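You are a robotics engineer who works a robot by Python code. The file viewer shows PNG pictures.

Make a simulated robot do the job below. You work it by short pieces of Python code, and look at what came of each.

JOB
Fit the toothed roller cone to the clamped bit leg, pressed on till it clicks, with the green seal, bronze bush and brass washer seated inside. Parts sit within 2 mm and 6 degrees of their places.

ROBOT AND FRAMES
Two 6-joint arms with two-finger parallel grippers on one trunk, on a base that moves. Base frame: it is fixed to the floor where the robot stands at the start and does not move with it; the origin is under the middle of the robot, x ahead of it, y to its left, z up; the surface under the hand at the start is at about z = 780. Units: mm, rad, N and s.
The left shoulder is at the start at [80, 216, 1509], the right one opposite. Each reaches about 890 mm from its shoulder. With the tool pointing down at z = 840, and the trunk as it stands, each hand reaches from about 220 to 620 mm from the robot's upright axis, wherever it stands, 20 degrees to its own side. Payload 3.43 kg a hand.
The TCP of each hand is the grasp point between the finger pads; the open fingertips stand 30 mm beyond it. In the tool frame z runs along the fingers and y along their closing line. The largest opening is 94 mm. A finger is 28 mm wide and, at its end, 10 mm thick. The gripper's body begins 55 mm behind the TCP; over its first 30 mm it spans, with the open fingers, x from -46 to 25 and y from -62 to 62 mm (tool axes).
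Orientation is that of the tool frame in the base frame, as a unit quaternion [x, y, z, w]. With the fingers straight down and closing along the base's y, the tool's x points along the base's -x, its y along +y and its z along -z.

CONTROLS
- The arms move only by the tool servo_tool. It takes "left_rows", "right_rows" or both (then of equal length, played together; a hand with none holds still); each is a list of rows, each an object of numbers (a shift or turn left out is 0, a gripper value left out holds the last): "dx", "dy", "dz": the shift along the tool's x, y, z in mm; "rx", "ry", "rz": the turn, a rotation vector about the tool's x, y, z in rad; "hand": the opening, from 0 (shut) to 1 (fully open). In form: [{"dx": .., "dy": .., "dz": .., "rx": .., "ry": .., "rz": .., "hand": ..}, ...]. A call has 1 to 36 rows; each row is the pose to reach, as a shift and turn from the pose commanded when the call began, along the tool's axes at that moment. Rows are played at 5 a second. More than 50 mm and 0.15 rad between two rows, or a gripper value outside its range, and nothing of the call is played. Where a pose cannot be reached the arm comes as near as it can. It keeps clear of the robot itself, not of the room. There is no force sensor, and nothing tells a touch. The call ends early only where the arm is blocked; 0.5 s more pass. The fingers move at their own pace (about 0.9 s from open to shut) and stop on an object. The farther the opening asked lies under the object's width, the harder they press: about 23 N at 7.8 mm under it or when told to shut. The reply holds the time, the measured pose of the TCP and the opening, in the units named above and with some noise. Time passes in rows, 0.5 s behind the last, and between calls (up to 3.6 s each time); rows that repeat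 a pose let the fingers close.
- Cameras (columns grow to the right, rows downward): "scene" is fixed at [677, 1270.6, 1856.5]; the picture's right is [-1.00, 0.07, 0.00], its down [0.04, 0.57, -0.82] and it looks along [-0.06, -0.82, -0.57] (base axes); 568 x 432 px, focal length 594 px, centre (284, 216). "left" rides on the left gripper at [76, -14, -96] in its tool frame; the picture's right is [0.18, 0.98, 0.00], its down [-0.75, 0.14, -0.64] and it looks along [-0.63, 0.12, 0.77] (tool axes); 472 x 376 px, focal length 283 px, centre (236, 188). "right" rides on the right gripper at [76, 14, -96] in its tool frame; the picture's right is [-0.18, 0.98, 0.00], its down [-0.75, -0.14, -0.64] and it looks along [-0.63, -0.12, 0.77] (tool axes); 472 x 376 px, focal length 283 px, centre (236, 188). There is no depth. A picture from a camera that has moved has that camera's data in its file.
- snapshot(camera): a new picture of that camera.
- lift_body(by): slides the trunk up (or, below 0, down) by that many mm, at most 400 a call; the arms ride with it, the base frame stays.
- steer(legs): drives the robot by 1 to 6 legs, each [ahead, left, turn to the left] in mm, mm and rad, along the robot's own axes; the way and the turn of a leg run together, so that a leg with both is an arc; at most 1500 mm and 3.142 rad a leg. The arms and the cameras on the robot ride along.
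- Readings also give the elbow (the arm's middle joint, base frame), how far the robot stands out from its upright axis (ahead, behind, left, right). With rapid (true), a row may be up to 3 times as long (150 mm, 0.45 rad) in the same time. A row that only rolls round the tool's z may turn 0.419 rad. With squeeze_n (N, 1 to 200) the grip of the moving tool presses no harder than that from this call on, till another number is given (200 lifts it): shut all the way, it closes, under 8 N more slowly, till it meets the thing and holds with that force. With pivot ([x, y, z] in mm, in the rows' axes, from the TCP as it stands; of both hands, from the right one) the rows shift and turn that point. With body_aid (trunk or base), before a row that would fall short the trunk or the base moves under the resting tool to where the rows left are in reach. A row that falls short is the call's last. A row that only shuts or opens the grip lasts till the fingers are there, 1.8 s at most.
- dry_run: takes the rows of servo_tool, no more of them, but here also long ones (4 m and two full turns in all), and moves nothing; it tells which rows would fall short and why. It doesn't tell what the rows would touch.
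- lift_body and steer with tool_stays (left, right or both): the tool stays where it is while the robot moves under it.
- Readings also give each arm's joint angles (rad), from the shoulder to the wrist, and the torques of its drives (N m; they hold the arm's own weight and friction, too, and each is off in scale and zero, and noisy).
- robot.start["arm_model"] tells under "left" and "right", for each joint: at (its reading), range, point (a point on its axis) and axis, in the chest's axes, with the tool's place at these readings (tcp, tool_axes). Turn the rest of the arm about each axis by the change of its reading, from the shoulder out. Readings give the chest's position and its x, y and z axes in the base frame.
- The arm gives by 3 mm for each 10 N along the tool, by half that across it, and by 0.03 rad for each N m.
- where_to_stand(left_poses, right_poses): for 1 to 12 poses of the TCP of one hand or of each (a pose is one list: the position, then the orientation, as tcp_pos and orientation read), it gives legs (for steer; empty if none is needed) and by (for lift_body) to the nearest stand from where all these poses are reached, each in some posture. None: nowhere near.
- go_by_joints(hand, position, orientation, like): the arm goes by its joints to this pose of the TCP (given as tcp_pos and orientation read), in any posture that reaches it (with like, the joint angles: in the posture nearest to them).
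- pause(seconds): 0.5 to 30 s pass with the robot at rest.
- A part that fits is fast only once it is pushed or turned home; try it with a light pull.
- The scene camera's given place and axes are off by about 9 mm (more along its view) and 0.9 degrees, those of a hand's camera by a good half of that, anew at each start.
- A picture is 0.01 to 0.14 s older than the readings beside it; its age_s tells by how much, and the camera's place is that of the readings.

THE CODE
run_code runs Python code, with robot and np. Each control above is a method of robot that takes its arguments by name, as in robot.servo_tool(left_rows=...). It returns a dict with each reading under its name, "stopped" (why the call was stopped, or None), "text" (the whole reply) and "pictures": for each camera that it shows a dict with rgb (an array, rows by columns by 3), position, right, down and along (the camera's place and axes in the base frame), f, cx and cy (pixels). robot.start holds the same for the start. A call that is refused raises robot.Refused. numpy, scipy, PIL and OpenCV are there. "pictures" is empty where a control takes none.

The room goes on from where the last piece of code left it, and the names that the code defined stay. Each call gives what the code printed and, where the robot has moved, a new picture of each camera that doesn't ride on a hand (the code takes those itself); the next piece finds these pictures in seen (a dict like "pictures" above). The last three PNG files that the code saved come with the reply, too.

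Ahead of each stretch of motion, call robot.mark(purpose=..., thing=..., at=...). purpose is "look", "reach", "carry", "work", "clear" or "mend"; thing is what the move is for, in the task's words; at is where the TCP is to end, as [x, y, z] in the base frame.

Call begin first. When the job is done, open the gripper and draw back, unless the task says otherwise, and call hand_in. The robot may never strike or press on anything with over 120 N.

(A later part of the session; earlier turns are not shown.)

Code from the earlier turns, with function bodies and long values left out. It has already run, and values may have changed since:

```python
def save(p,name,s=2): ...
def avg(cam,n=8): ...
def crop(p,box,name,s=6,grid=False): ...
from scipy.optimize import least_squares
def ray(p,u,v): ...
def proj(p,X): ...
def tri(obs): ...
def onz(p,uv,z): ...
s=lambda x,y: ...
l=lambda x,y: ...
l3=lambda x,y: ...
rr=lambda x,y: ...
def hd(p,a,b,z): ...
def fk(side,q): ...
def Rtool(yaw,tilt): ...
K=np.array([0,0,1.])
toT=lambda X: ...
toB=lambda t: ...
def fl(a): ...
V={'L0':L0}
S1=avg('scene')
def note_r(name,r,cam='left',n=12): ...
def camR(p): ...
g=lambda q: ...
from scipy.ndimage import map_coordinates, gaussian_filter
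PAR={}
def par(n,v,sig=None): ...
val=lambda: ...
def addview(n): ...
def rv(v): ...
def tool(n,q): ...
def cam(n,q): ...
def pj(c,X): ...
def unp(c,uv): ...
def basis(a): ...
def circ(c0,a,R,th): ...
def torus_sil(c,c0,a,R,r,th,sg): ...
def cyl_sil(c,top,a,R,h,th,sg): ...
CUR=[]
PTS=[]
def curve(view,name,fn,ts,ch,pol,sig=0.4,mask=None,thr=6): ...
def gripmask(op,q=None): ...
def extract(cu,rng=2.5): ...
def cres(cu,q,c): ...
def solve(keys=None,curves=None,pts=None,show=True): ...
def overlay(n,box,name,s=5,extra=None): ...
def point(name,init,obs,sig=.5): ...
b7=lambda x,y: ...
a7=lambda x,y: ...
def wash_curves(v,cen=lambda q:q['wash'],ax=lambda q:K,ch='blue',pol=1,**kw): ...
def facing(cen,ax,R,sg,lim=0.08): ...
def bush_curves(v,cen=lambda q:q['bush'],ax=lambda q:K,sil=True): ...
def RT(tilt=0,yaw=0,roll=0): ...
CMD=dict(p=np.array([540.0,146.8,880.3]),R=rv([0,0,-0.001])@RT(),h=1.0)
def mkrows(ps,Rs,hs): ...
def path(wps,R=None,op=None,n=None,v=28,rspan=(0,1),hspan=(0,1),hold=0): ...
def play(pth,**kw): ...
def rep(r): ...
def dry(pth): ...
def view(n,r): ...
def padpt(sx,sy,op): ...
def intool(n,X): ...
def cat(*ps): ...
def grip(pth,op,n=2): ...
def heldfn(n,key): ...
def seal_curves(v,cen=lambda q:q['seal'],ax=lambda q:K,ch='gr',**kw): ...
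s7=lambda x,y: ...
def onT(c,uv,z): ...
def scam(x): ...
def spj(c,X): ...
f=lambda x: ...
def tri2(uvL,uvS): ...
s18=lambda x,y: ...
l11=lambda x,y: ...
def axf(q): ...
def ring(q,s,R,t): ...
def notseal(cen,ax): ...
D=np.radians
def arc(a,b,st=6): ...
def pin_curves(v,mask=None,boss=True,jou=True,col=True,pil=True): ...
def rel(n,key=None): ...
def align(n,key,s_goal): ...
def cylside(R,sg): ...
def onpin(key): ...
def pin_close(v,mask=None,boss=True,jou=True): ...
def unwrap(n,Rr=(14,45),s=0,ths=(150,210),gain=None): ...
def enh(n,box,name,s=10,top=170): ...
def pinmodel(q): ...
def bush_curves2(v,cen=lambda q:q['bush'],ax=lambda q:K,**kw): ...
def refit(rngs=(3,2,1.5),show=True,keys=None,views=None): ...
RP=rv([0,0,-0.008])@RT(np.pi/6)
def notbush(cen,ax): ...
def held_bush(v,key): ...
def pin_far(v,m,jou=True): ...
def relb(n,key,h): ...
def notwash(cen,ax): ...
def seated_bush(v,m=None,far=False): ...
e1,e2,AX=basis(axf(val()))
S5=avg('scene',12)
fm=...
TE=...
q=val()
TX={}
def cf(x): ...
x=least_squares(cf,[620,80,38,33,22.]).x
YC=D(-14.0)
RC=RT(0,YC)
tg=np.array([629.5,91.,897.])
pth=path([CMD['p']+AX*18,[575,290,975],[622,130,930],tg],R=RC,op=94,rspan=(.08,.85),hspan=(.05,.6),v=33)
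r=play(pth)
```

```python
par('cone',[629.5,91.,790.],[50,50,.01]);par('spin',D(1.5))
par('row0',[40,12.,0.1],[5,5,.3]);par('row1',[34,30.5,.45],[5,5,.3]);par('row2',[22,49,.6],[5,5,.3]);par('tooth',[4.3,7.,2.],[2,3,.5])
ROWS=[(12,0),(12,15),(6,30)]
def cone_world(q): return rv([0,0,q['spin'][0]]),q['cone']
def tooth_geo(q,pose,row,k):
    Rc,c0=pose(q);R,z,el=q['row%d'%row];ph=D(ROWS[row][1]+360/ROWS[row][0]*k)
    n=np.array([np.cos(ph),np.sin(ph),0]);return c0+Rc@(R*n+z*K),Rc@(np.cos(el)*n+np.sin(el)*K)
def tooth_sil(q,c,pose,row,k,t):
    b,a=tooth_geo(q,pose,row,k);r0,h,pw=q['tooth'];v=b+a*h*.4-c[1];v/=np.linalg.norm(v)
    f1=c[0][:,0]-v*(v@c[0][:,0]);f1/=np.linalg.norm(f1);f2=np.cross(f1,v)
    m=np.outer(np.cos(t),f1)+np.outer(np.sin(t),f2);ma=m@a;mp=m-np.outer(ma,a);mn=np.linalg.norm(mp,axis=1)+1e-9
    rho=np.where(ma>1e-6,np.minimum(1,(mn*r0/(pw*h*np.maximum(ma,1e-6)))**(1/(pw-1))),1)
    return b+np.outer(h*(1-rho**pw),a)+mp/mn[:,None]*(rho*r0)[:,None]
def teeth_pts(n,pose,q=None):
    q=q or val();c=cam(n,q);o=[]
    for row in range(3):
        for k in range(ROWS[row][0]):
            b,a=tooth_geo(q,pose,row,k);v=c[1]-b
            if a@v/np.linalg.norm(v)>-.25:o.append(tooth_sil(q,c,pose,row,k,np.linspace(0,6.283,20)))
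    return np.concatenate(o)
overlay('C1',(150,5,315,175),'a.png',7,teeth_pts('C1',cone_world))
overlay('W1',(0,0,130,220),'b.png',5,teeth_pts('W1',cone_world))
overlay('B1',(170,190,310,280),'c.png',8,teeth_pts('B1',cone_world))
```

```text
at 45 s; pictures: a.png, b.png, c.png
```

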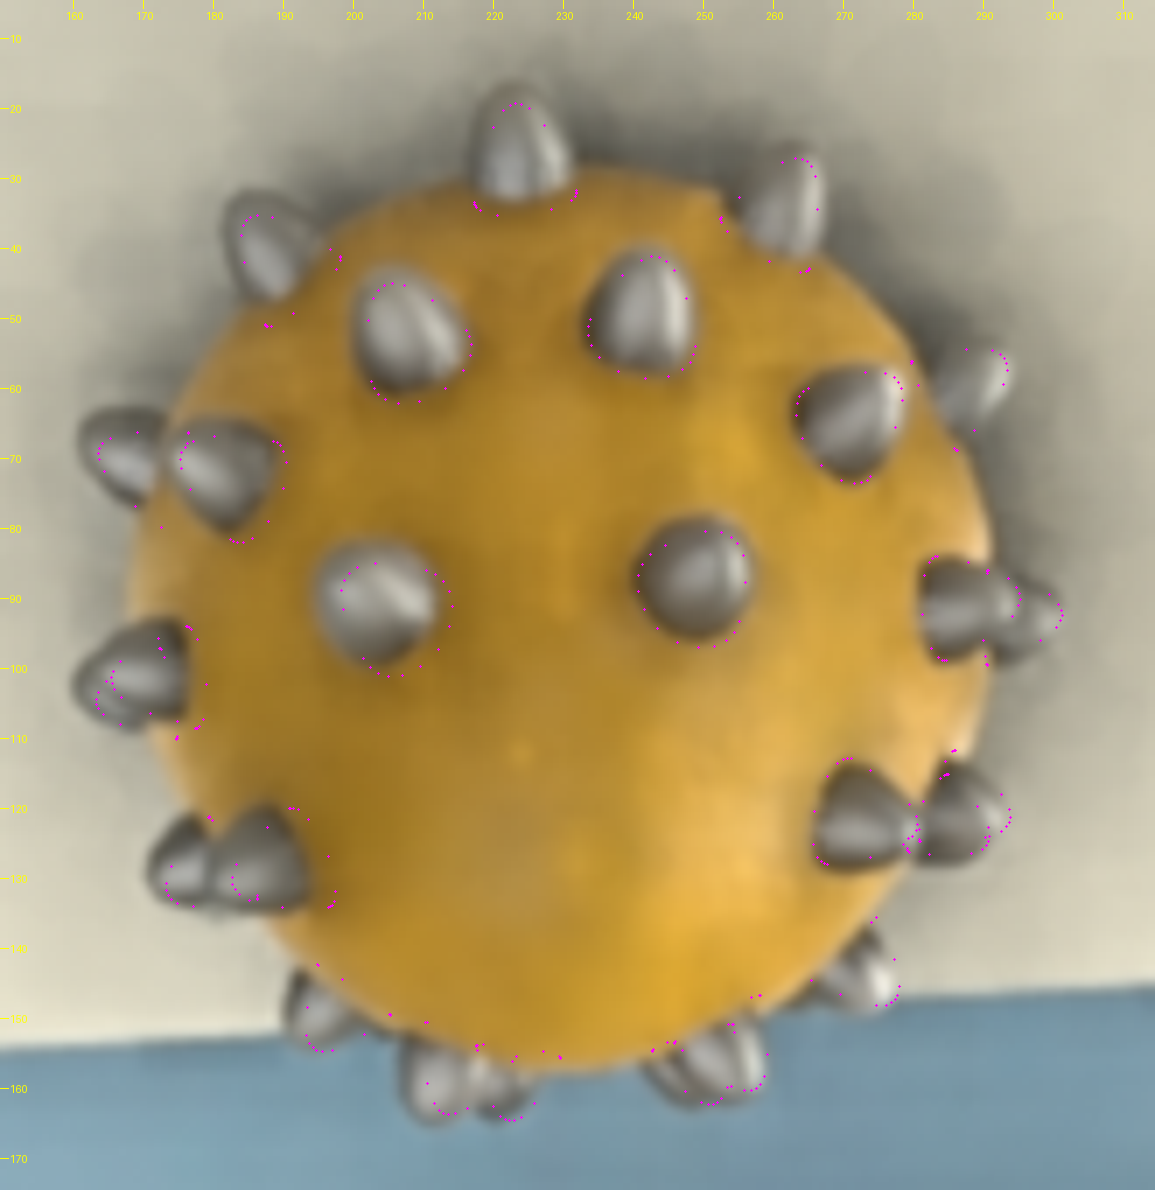

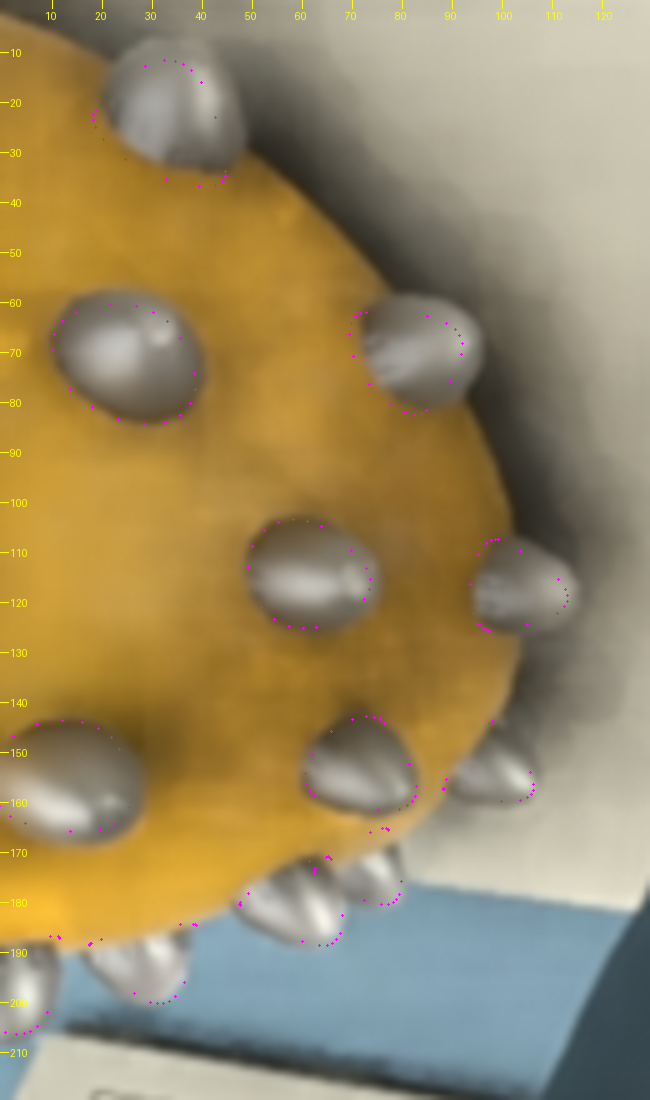

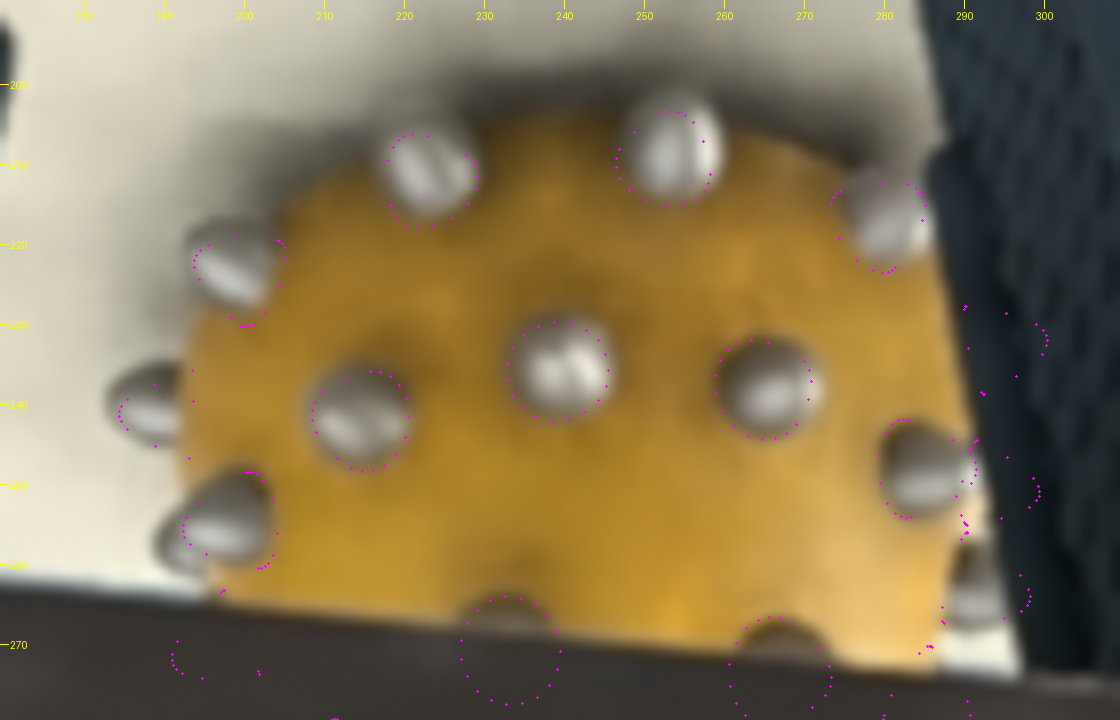

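```python
def yellow_mask(v,want):
    def m(q,c,t,E,v=v): return np.ones(len(E),bool)
    return m
def add_teeth(v,pose,tips=False,lim=-.15):
    q=val();c=cam(v,q);I=V[v]['img'];Yl=gaussian_filter((I[...,0]-I[...,2])/(I[...,0]+I[...,2]+20),.5)
    CUR[:]=[cu for cu in CUR if not(cu['view']==v and cu['name'].startswith('tooth'))]
    for row in range(3):
        for k in range(ROWS[row][0]):
            b,a=tooth_geo(q,pose,row,k);w=c[1]-b
            if a@w/np.linalg.norm(w)<lim: continue
            fn=lambda q,c,t,row=row,k=k:tooth_sil(q,c,pose,row,k,t)
            t=np.linspace(0,6.283,16,endpoint=False)+.1;P=pj(c,fn(q,c,t));Nn=np.stack([np.cos(t),-np.sin(t)],1)
            T=pj(c,fn(q,c,t+1e-4))-P;N=np.stack([T[:,1],-T[:,0]],1);N/=np.linalg.norm(N,axis=1)[:,None]+1e-12
            sg=np.sign(np.mean(((P.mean(0)-P)*N).sum(1)))
            O=P-sg*N*3.2;y=map_coordinates(Yl,[O[:,1]-.5,O[:,0]-.5],order=1,mode='nearest')
            Ii=P+sg*N*3;yi=map_coordinates(Yl,[Ii[:,1]-.5,Ii[:,0]-.5],order=1,mode='nearest')
            ok=(y>.36)&(yi<.25)
            if ok.sum()>=3: curve(v,'tooth%d_%d'%(row,k),fn,t[ok],'rb',-sg,sig=.6,thr=10)
            if tips:
                lum=map_coordinates(I.mean(2),[O[:,1]-.5,O[:,0]-.5],order=1,mode='nearest')
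                ok=(y<.12)&(lum>135)&(yi<.2)
                if ok.sum()>=2: curve(v,'tootht%d_%d'%(row,k),fn,t[ok],'grey',-sg,sig=.6,thr=10)
PAR['tooth'][0][:]=[4.3,7.6,2.4];PAR['cone'][0][:2]+=[-.6,-.7]
point('trayc',None,dict(C1=l3(1249,418)),.7)
CK=['cone','spin','row0','row1','row2','tooth','vp_C1','vr_C1']
def sub(views,pref='tooth'): return [c for c in CUR if c['view'] in views and c['name'].startswith(pref)]
CV=['C1','W1','B1','L2','L1']
for it,rng in enumerate((3.5,2.5,2,1.5)):
    for v in CV: add_teeth(v,cone_world,tips=v in('C1','W1','B1','L2'))
    for cu in sub(CV): extract(cu,rng)
    s_=solve(keys=CK,curves=sub(CV),pts=[p for p in PTS if p[0]=='C1'],show=it==3)
q=val();print(s_.cost,[ (v,np.sqrt(np.mean(np.concatenate([cres(c,q,cam(v,q)) for c in sub([v]) if len(c['tt'])])**2)).round(2)) for v in CV])
for row in range(3):
    R,z,el=q['row%d'%row];print(row,'tip R',R+q['tooth'][1]*np.cos(el),'z',z+q['tooth'][1]*np.sin(el))
overlay('C1',(150,5,315,175),'a.png',7)
overlay('W1',(0,0,130,220),'b.png',5)
```

```text
cone [628.934  90.811 790.   ] +- [0.076 0.055 0.01 ]
spin [0.011] +- [0.001]
row0 [41.234 11.549  0.279] +- [0.115 0.158 0.045]
row1 [34.566 30.95   0.519] +- [0.076 0.1   0.026]
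row2 [23.251 50.119  0.698] +- [0.1   0.137 0.035]
tooth [4.534 6.878 2.948] +- [0.034 0.128 0.189]
vp_C1 [-0.112  0.699  0.103] +- [0.159 0.106 0.294]
vr_C1 [-0.069 -0.55   0.77 ] +- [1.054 1.101 1.   ]
78.17471459067988 [('C1', np.float64(0.45)), ('W1', np.float64(0.58)), ('B1', np.float64(0.38)), ('L2', np.float64(0.36)), ('L1', np.float64(0.4))]
0 tip R 47.84520278751811 z 13.4442007179789
1 tip R 40.538316040385716 z 34.35997233140164
2 tip R 28.519845156937976 z 54.53984141032523
at 45 s; pictures: a.png, b.png
```

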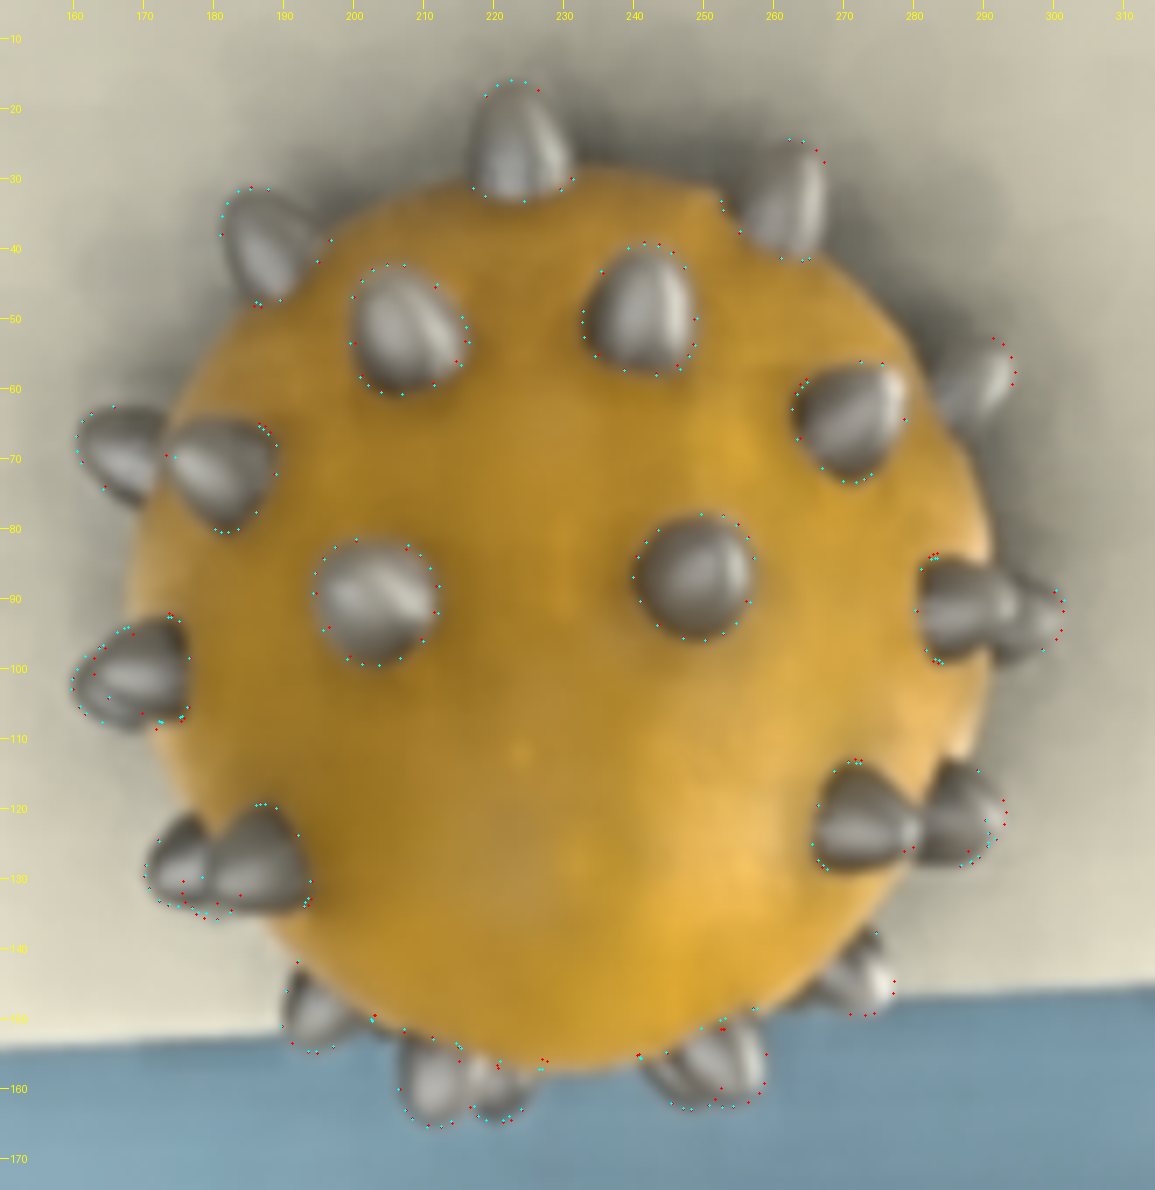

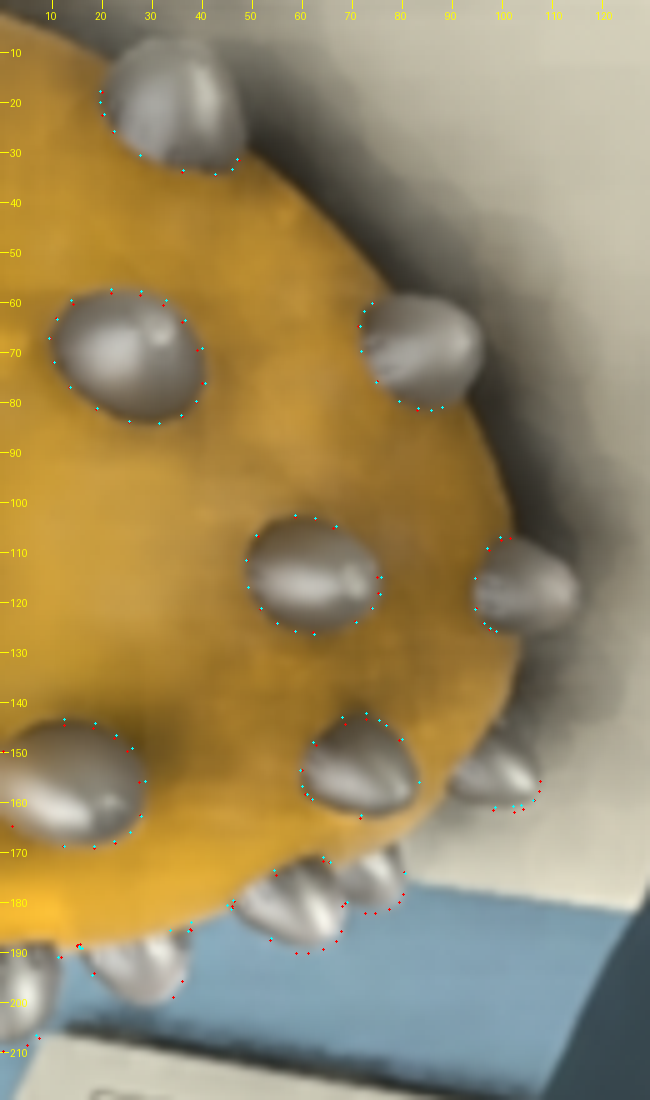

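```python
q=val();cb=intool('C1',q['cone']);print(cb,tool('C1',q)[1])
Rt,_=tool('C1',q);print('tool yaw',np.degrees(np.arctan2(-Rt[1,0],-Rt[0,0])))
RC=RT(0,D(-14.4))
tg=np.array([q['cone'][0]-0.3,q['cone'][1]-0.5,841.5])
r=play(path([tg],R=RC,n=6))
view('C2',r)
for it,rng in enumerate((4,2.5,1.5)):
    add_teeth('C2',cone_world)
    for cu in sub(['C2']): extract(cu,rng)
    s_=solve(keys=['vp_C2','vr_C2'],curves=sub(['C2']),pts=[],show=it==2)
q=val();print('cone base in tool',intool('C2',q['cone']),tool('C2',q)[1])
overlay('C2',(110,50,360,290),'a.png',5)
```

```text
[  1.166  -2.499 106.804] [630.328  93.068 896.807]
tool yaw -13.948377672301723
t 46.8 stopped None cmd [628.634  90.311 841.5  ] meas [627.859  90.227 839.8  ] err(tool) [ 0.73  -0.274  1.7  ] rot err [ 0.002 -0.001  0.002] open 93.9 chest z 1388.4
   q [-0.223, 0.66, 0.0, 0.775, 0.0, -1.435, -0.028] tau [0.22, 18.66, -0.38, 7.2, 0.04, 0.02, -0.1]
vp_C2 [-0.162  0.086 -0.102] +- [0.119 0.057 0.226]
vr_C2 [-0.332  0.044  0.392] +- [1.113 1.155 1.072]
cone base in tool [-1.479  0.584 50.033] [627.378  90.654 840.033]
at 47 s; pictures: scene, a.png
```

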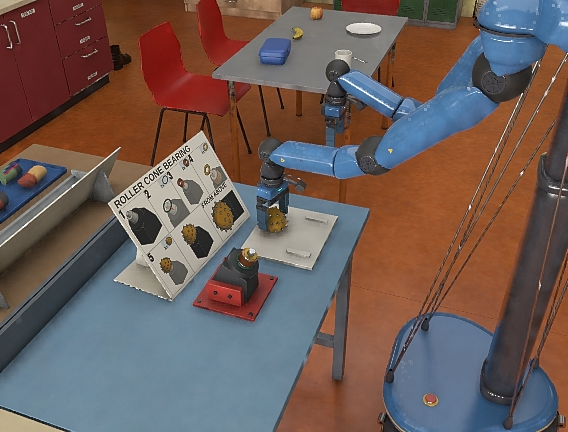

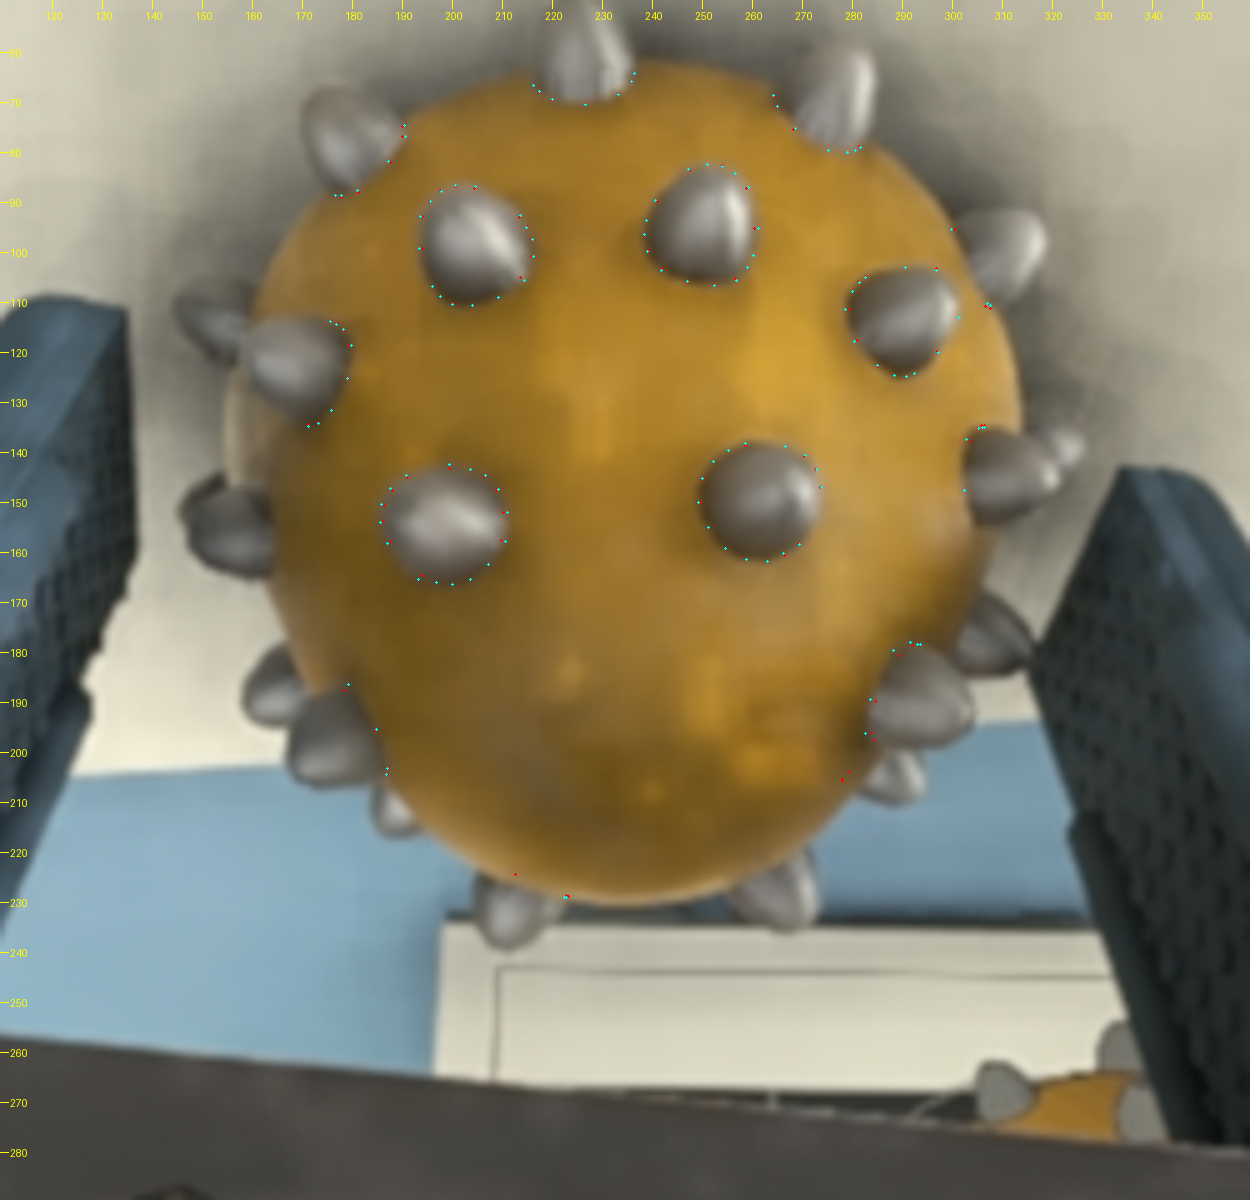

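```python
p0=CMD['p']+CMD['R']@np.array([-1.1,0.5,0])
ps=[p0-K*s for s in (2,5,9,13.5,17)]
r=play((ps,[CMD['R']]*5,[1.]*5))
view('C3',r)
if toT(r['left_tcp_pos'])[2]<825.5:
    r=play(([CMD['p']],[CMD['R']],[0.]))
    view('C4',r);crop(V['C4'],(100,50,370,290),'b.png',5,True)
crop(V['C3'],(100,50,370,290),'a.png',5,True)
```

```text
t 48.1 stopped None cmd [629.824  90.522 824.5  ] meas [629.159  90.256 824.   ] err(tool) [ 0.578 -0.423  0.5  ] rot err [ 0.002 -0.001  0.002] open 94.0 chest z 1388.5
   q [-0.223, 0.695, 0.0, 0.66, 0.0, -1.354, -0.028] tau [-0.36, 18.47, -0.22, 6.64, 0.19, -0.05, -0.07]
t 48.9 stopped None cmd [629.824  90.522 824.5  ] meas [629.118  90.347 823.5  ] err(tool) [ 0.64  -0.345  1.   ] rot err [-0.001 -0.002  0.004] open 93.4 chest z 1388.4
   q [-0.223, 0.698, 0.0, 0.653, -0.002, -1.351, -0.03] tau [-0.53, 19.5, -0.43, 6.67, -0.02, 0.16, 0.05]
at 49 s; pictures: scene, b.png, a.png
```

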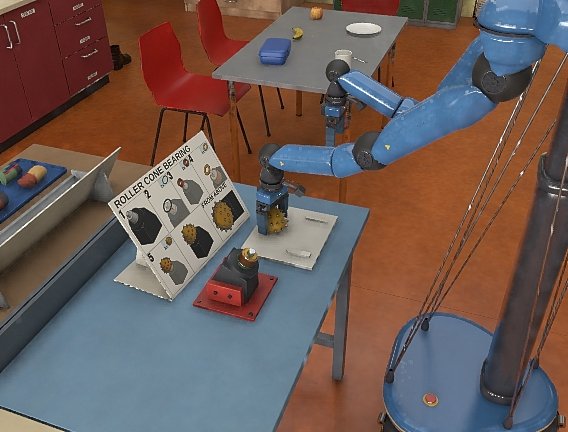

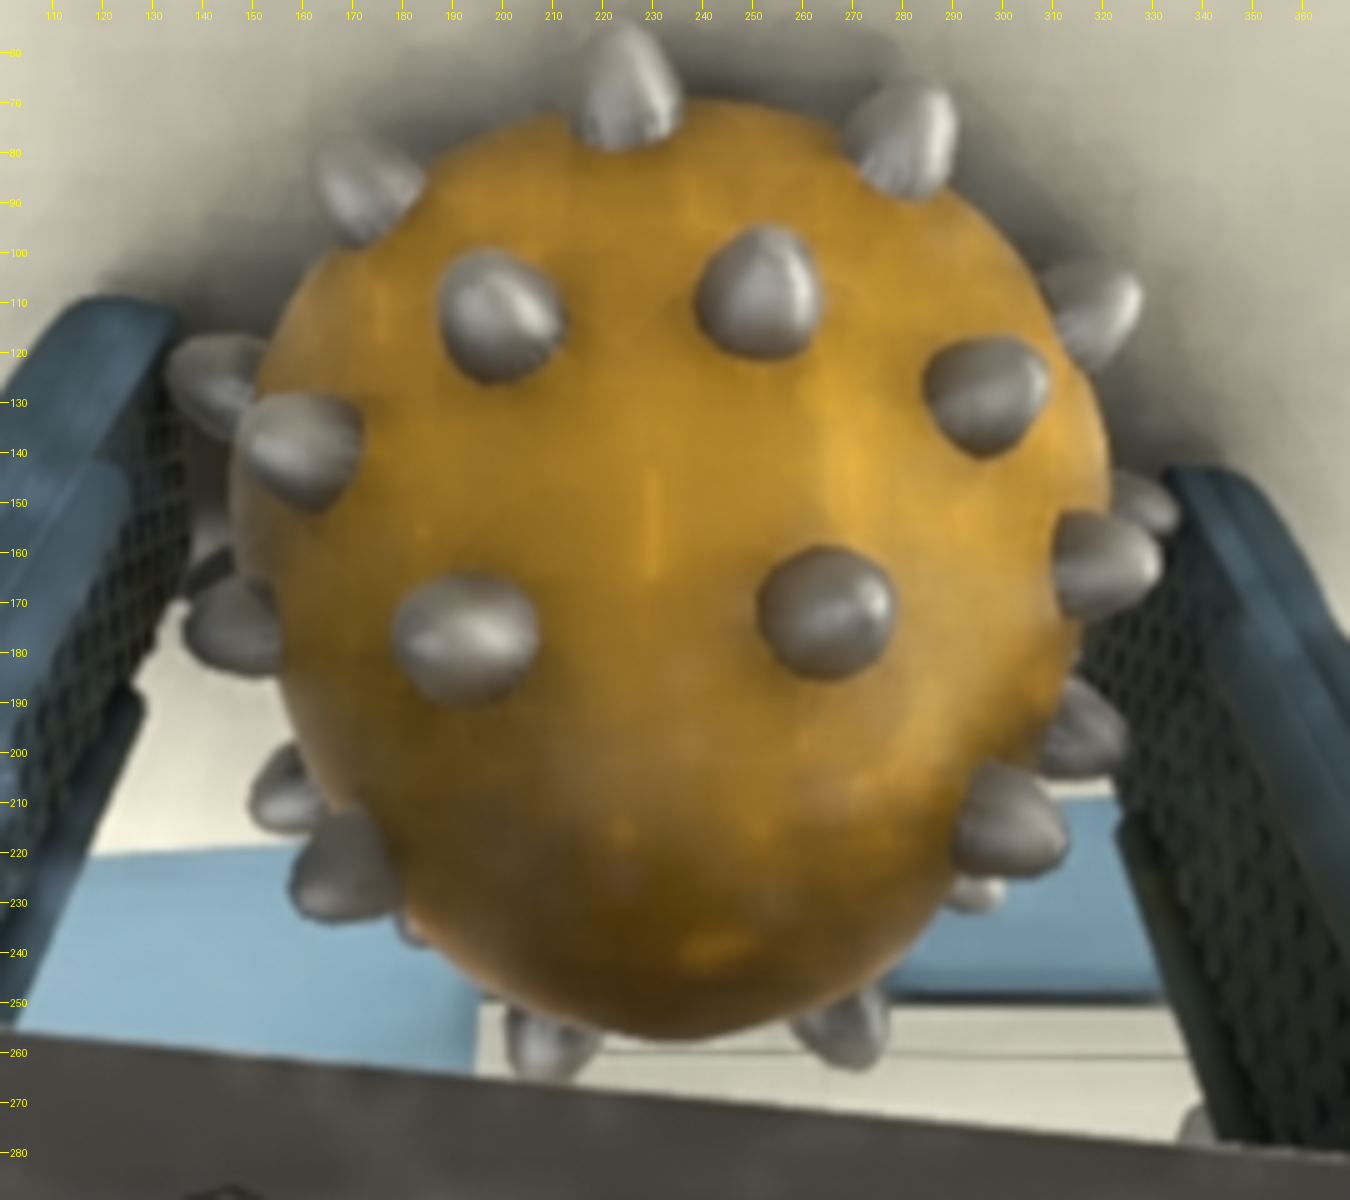

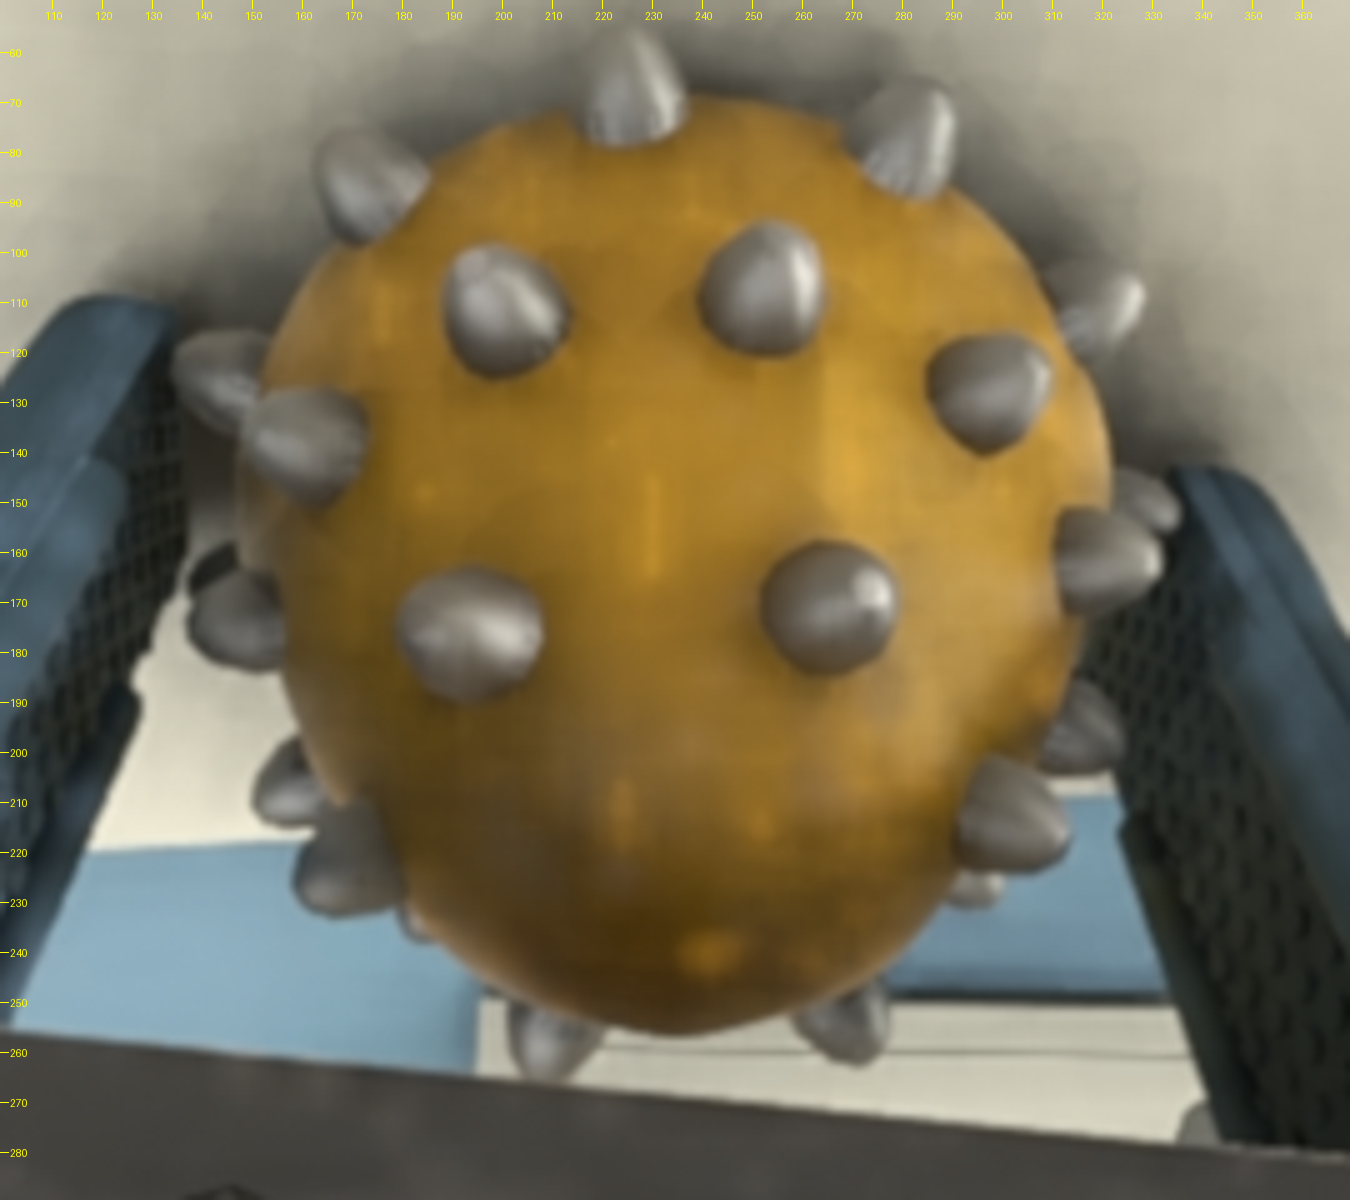

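```python
R0c=np.diag([-1.,1,-1])
def cone_held(v,key):
    def pose(q):
        Rt,t=tool(v,q);return Rt@rv(q[key+'r'])@R0c@rv([0,0,D(15)]),t+Rt@q[key]
    return pose
def fit_held(v,key,init=None,rngs=(4,2.5,1.5)):
    if key not in PAR:
        par(key,val()[init] if init else [-.5,0,33.5]);par(key+'r',val()[init+'r'] if init else [0,0,0])
    pose=cone_held(v,key)
    for it,rng in enumerate(rngs):
        add_teeth(v,pose)
        for cu in sub([v]): extract(cu,rng)
        s_=solve(keys=[key,key+'r'],curves=sub([v]),pts=[],show=it==len(rngs)-1)
    q=val();print('rms',np.sqrt(np.mean(np.concatenate([cres(c,q,cam(v,q)) for c in sub([v]) if len(c['tt'])])**2)).round(2))
    return pose
for it,rng in enumerate((4,2.5,1.5)):
    add_teeth('C3',cone_world)
    for cu in sub(['C3']): extract(cu,rng)
    s_=solve(keys=['vp_C3','vr_C3'],curves=sub(['C3']),pts=[],show=False)
print('C3',intool('C3',val()['cone']))
fit_held('C4','hc')
q=val();e1,e2,AX=basis(axf(q))
robot.mark(purpose='carry',thing='toothed roller cone',at=fl(toB(q['boss']+AX*34.5)))
r=play(path([CMD['p']+[-1,0.5,30]],n=4))
view('C5',r);fit_held('C5','hc5','hc')
crop(V['C5'],(100,40,370,290),'a.png',4,True)
```

```text
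C3 [ 0.202  0.179 33.992]
hc [ 0.069 -0.2   34.009] +- [0.168 0.231 0.305]
hcr [ 0.003  0.003 -0.001] +- [0.004 0.005 0.004]
rms 0.46
t 50.6 stopped None cmd [628.824  91.022 854.5  ] meas [627.535  90.958 853.6  ] err(tool) [ 1.232 -0.382  0.9  ] rot err [0.001 0.002 0.002] open 93.4 chest z 1388.1
   q [-0.222, 0.644, 0.0, 0.85, -0.002, -1.494, -0.03] tau [-0.05, 24.87, -0.59, 10.69, 0.02, 0.0, -0.07]
hc5 [ 0.085 -0.    33.826] +- [0.159 0.245 0.283]
hc5r [-0.002  0.001 -0.002] +- [0.005 0.005 0.004]
rms 0.46
at 51 s; pictures: scene, a.png
```

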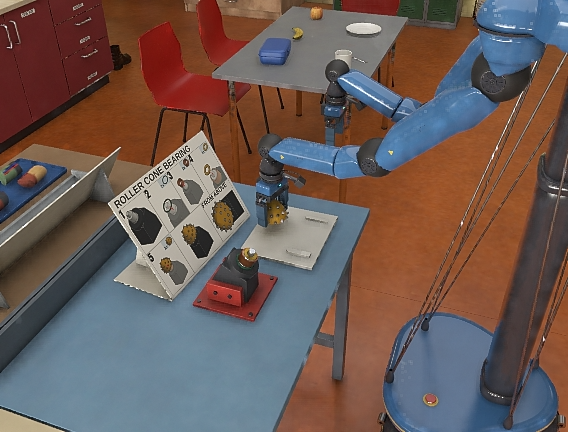

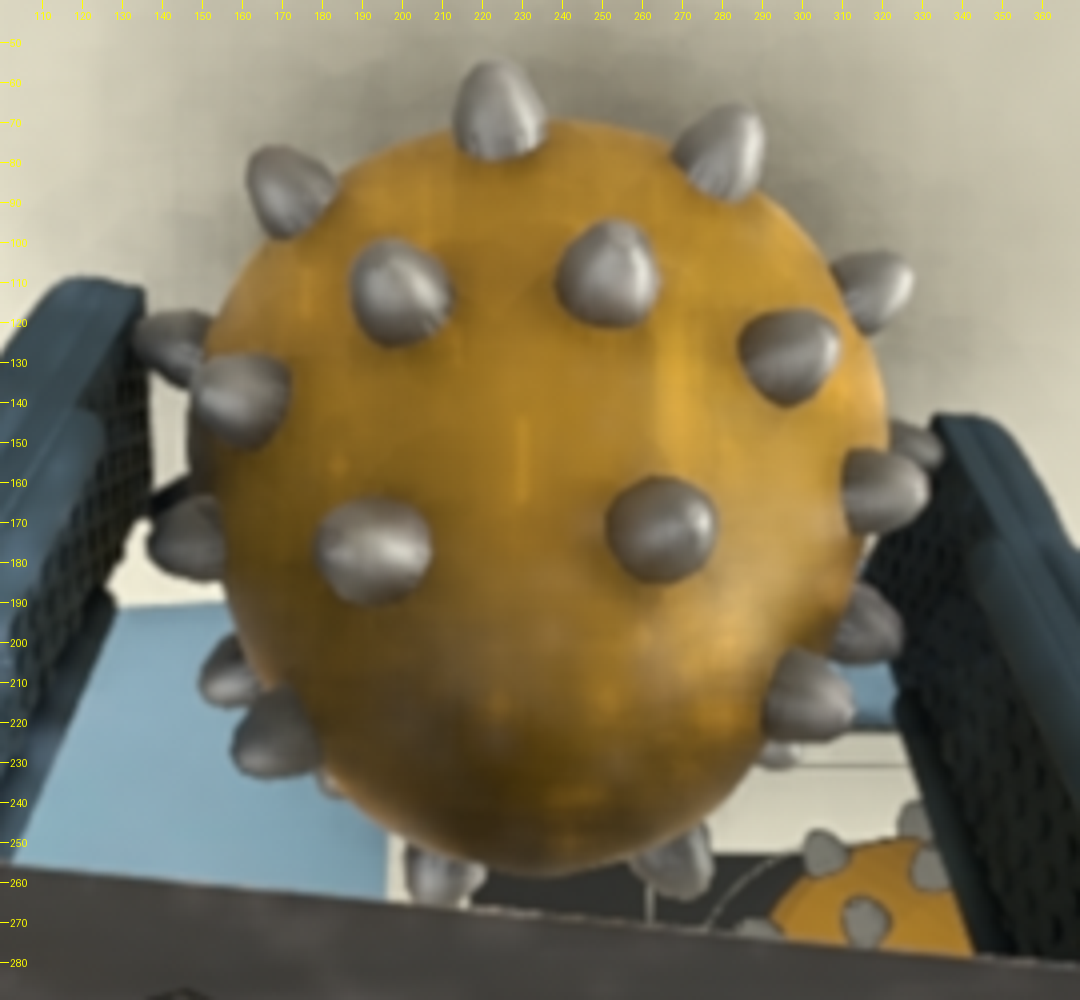

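```python
RPc=RP@rv([0,0,D(14.4)])
tg=q['boss']+AX*62-RPc@q['hc5']
pth=path([[614,135,915],[562,265,975],tg],R=RPc,rspan=(.05,.8),v=23)
dry(pth);print(len(pth[0]))
r=play(pth)
view('Q1',r);fit_held('Q1','hc6','hc5')
save(V['Q1'],'a.png',3)
```

```text
Traceback (most recent call last):
  File "code57", line 3, in <module>
    tg=q['boss']+AX*62-RPc@q['hc5']
                           ~^^^^^^^
KeyError: 'hc5'
at 51 s; pictures: none, as the robot has not moved
```

```python
q=val()
tg=q['boss']+AX*62-RPc@q['hc5']
pth=path([[614,135,915],[562,265,975],tg],R=RPc,rspan=(.05,.8),v=23)
dry(pth);print(len(pth[0]))
r=play(pth)
view('Q1',r);fit_held('Q1','hc6','hc5')
save(V['Q1'],'a.png',3)
```

```text
every row is in reach
17
t 54.4 stopped None cmd [542.657 387.135 977.284] meas [542.324 387.016 978.6  ] err(tool) [-0.389 -0.026 -1.306] rot err [-0.001  0.004  0.004] open 93.4 chest z 1388.0
   q [0.445, 0.18, 0.0, 1.888, 0.216, -1.59, -0.649] tau [-0.2, 17.06, -0.36, 11.7, 0.6, 1.52, -0.05]
hc6 [-0.032  0.034 33.554] +- [0.163 0.257 0.322]
hc6r [-0.005 -0.006  0.001] +- [0.004 0.005 0.004]
rms 0.57
at 54 s; pictures: scene, a.png
```

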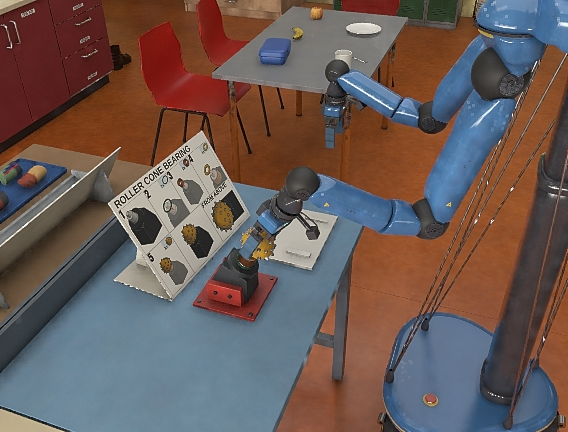

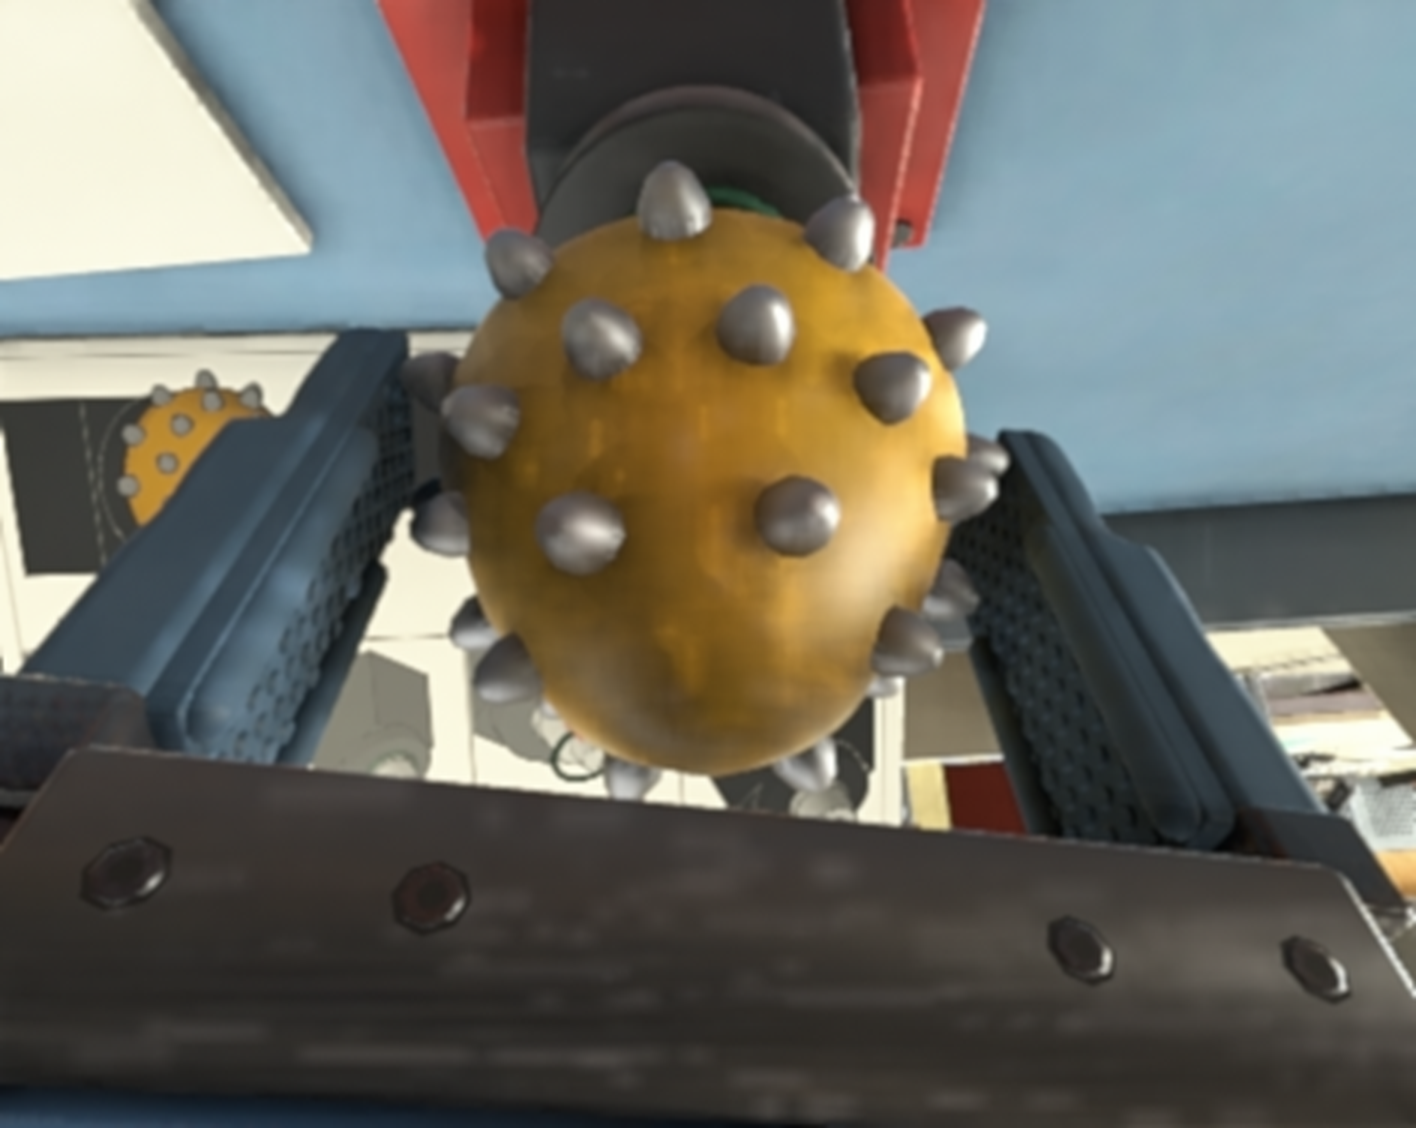

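```python
crop(V['Q1'],(110,0,340,110),'a.png',6,True);crop(V['P10'],(120,0,350,120),'b.png',6,True)
q=val()
def tri_views(o,x0):
    s_=least_squares(lambda X:np.concatenate([pj(cam(v,q),X)-np.array(uv) for v,uv in o.items()]),x0);return s_.x,np.abs(s_.fun).max().round(1)
print('jaw- corner',tri_views(dict(L0=l(255,515),P1=l3(500,42),Q1=l3(470,122)),[570,335,830.]))
print('jaw+ corner',tri_views(dict(L0=l(757,742),P1=l3(932,122),Q1=l3(922,76)),[570,440,830.]))
print('leg corner',tri_views(dict(L0=l(418,376),L1=l3(1213,353)),[570,348,790.]))
for v in ['P1','Q1']:
    c=cam(v,q);print(v,c[1])
print('plate',onT(cam('Q1',q),l3(378,0),790),onT(cam('Q1',q),l3(484,232),790),onT(cam('Q1',q),l3(985,0),790),onT(cam('Q1',q),l3(924,245),790))
rel('Q1')
```

```text
jaw- corner (array([584.542, 331.967, 840.389]), np.float64(0.7))
jaw+ corner (array([588.473, 445.016, 834.156]), np.float64(0.4))
leg corner (array([572.095, 350.602, 792.575]), np.float64(0.1))
P1 [ 426.58   373.593 1029.731]
Q1 [ 429.824  393.701 1019.639]
plate [586.29  303.355 790.   ] [675.105 304.266 790.   ] [603.609 471.278 790.   ] [702.533 470.837 790.   ]
axis in tool [ 0.007  0.006 -1.   ] boss in tool [-0.681 -0.627 96.989] jtop [-0.465 -0.441 67.048]
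at 54 s; pictures: a.png, b.png
```

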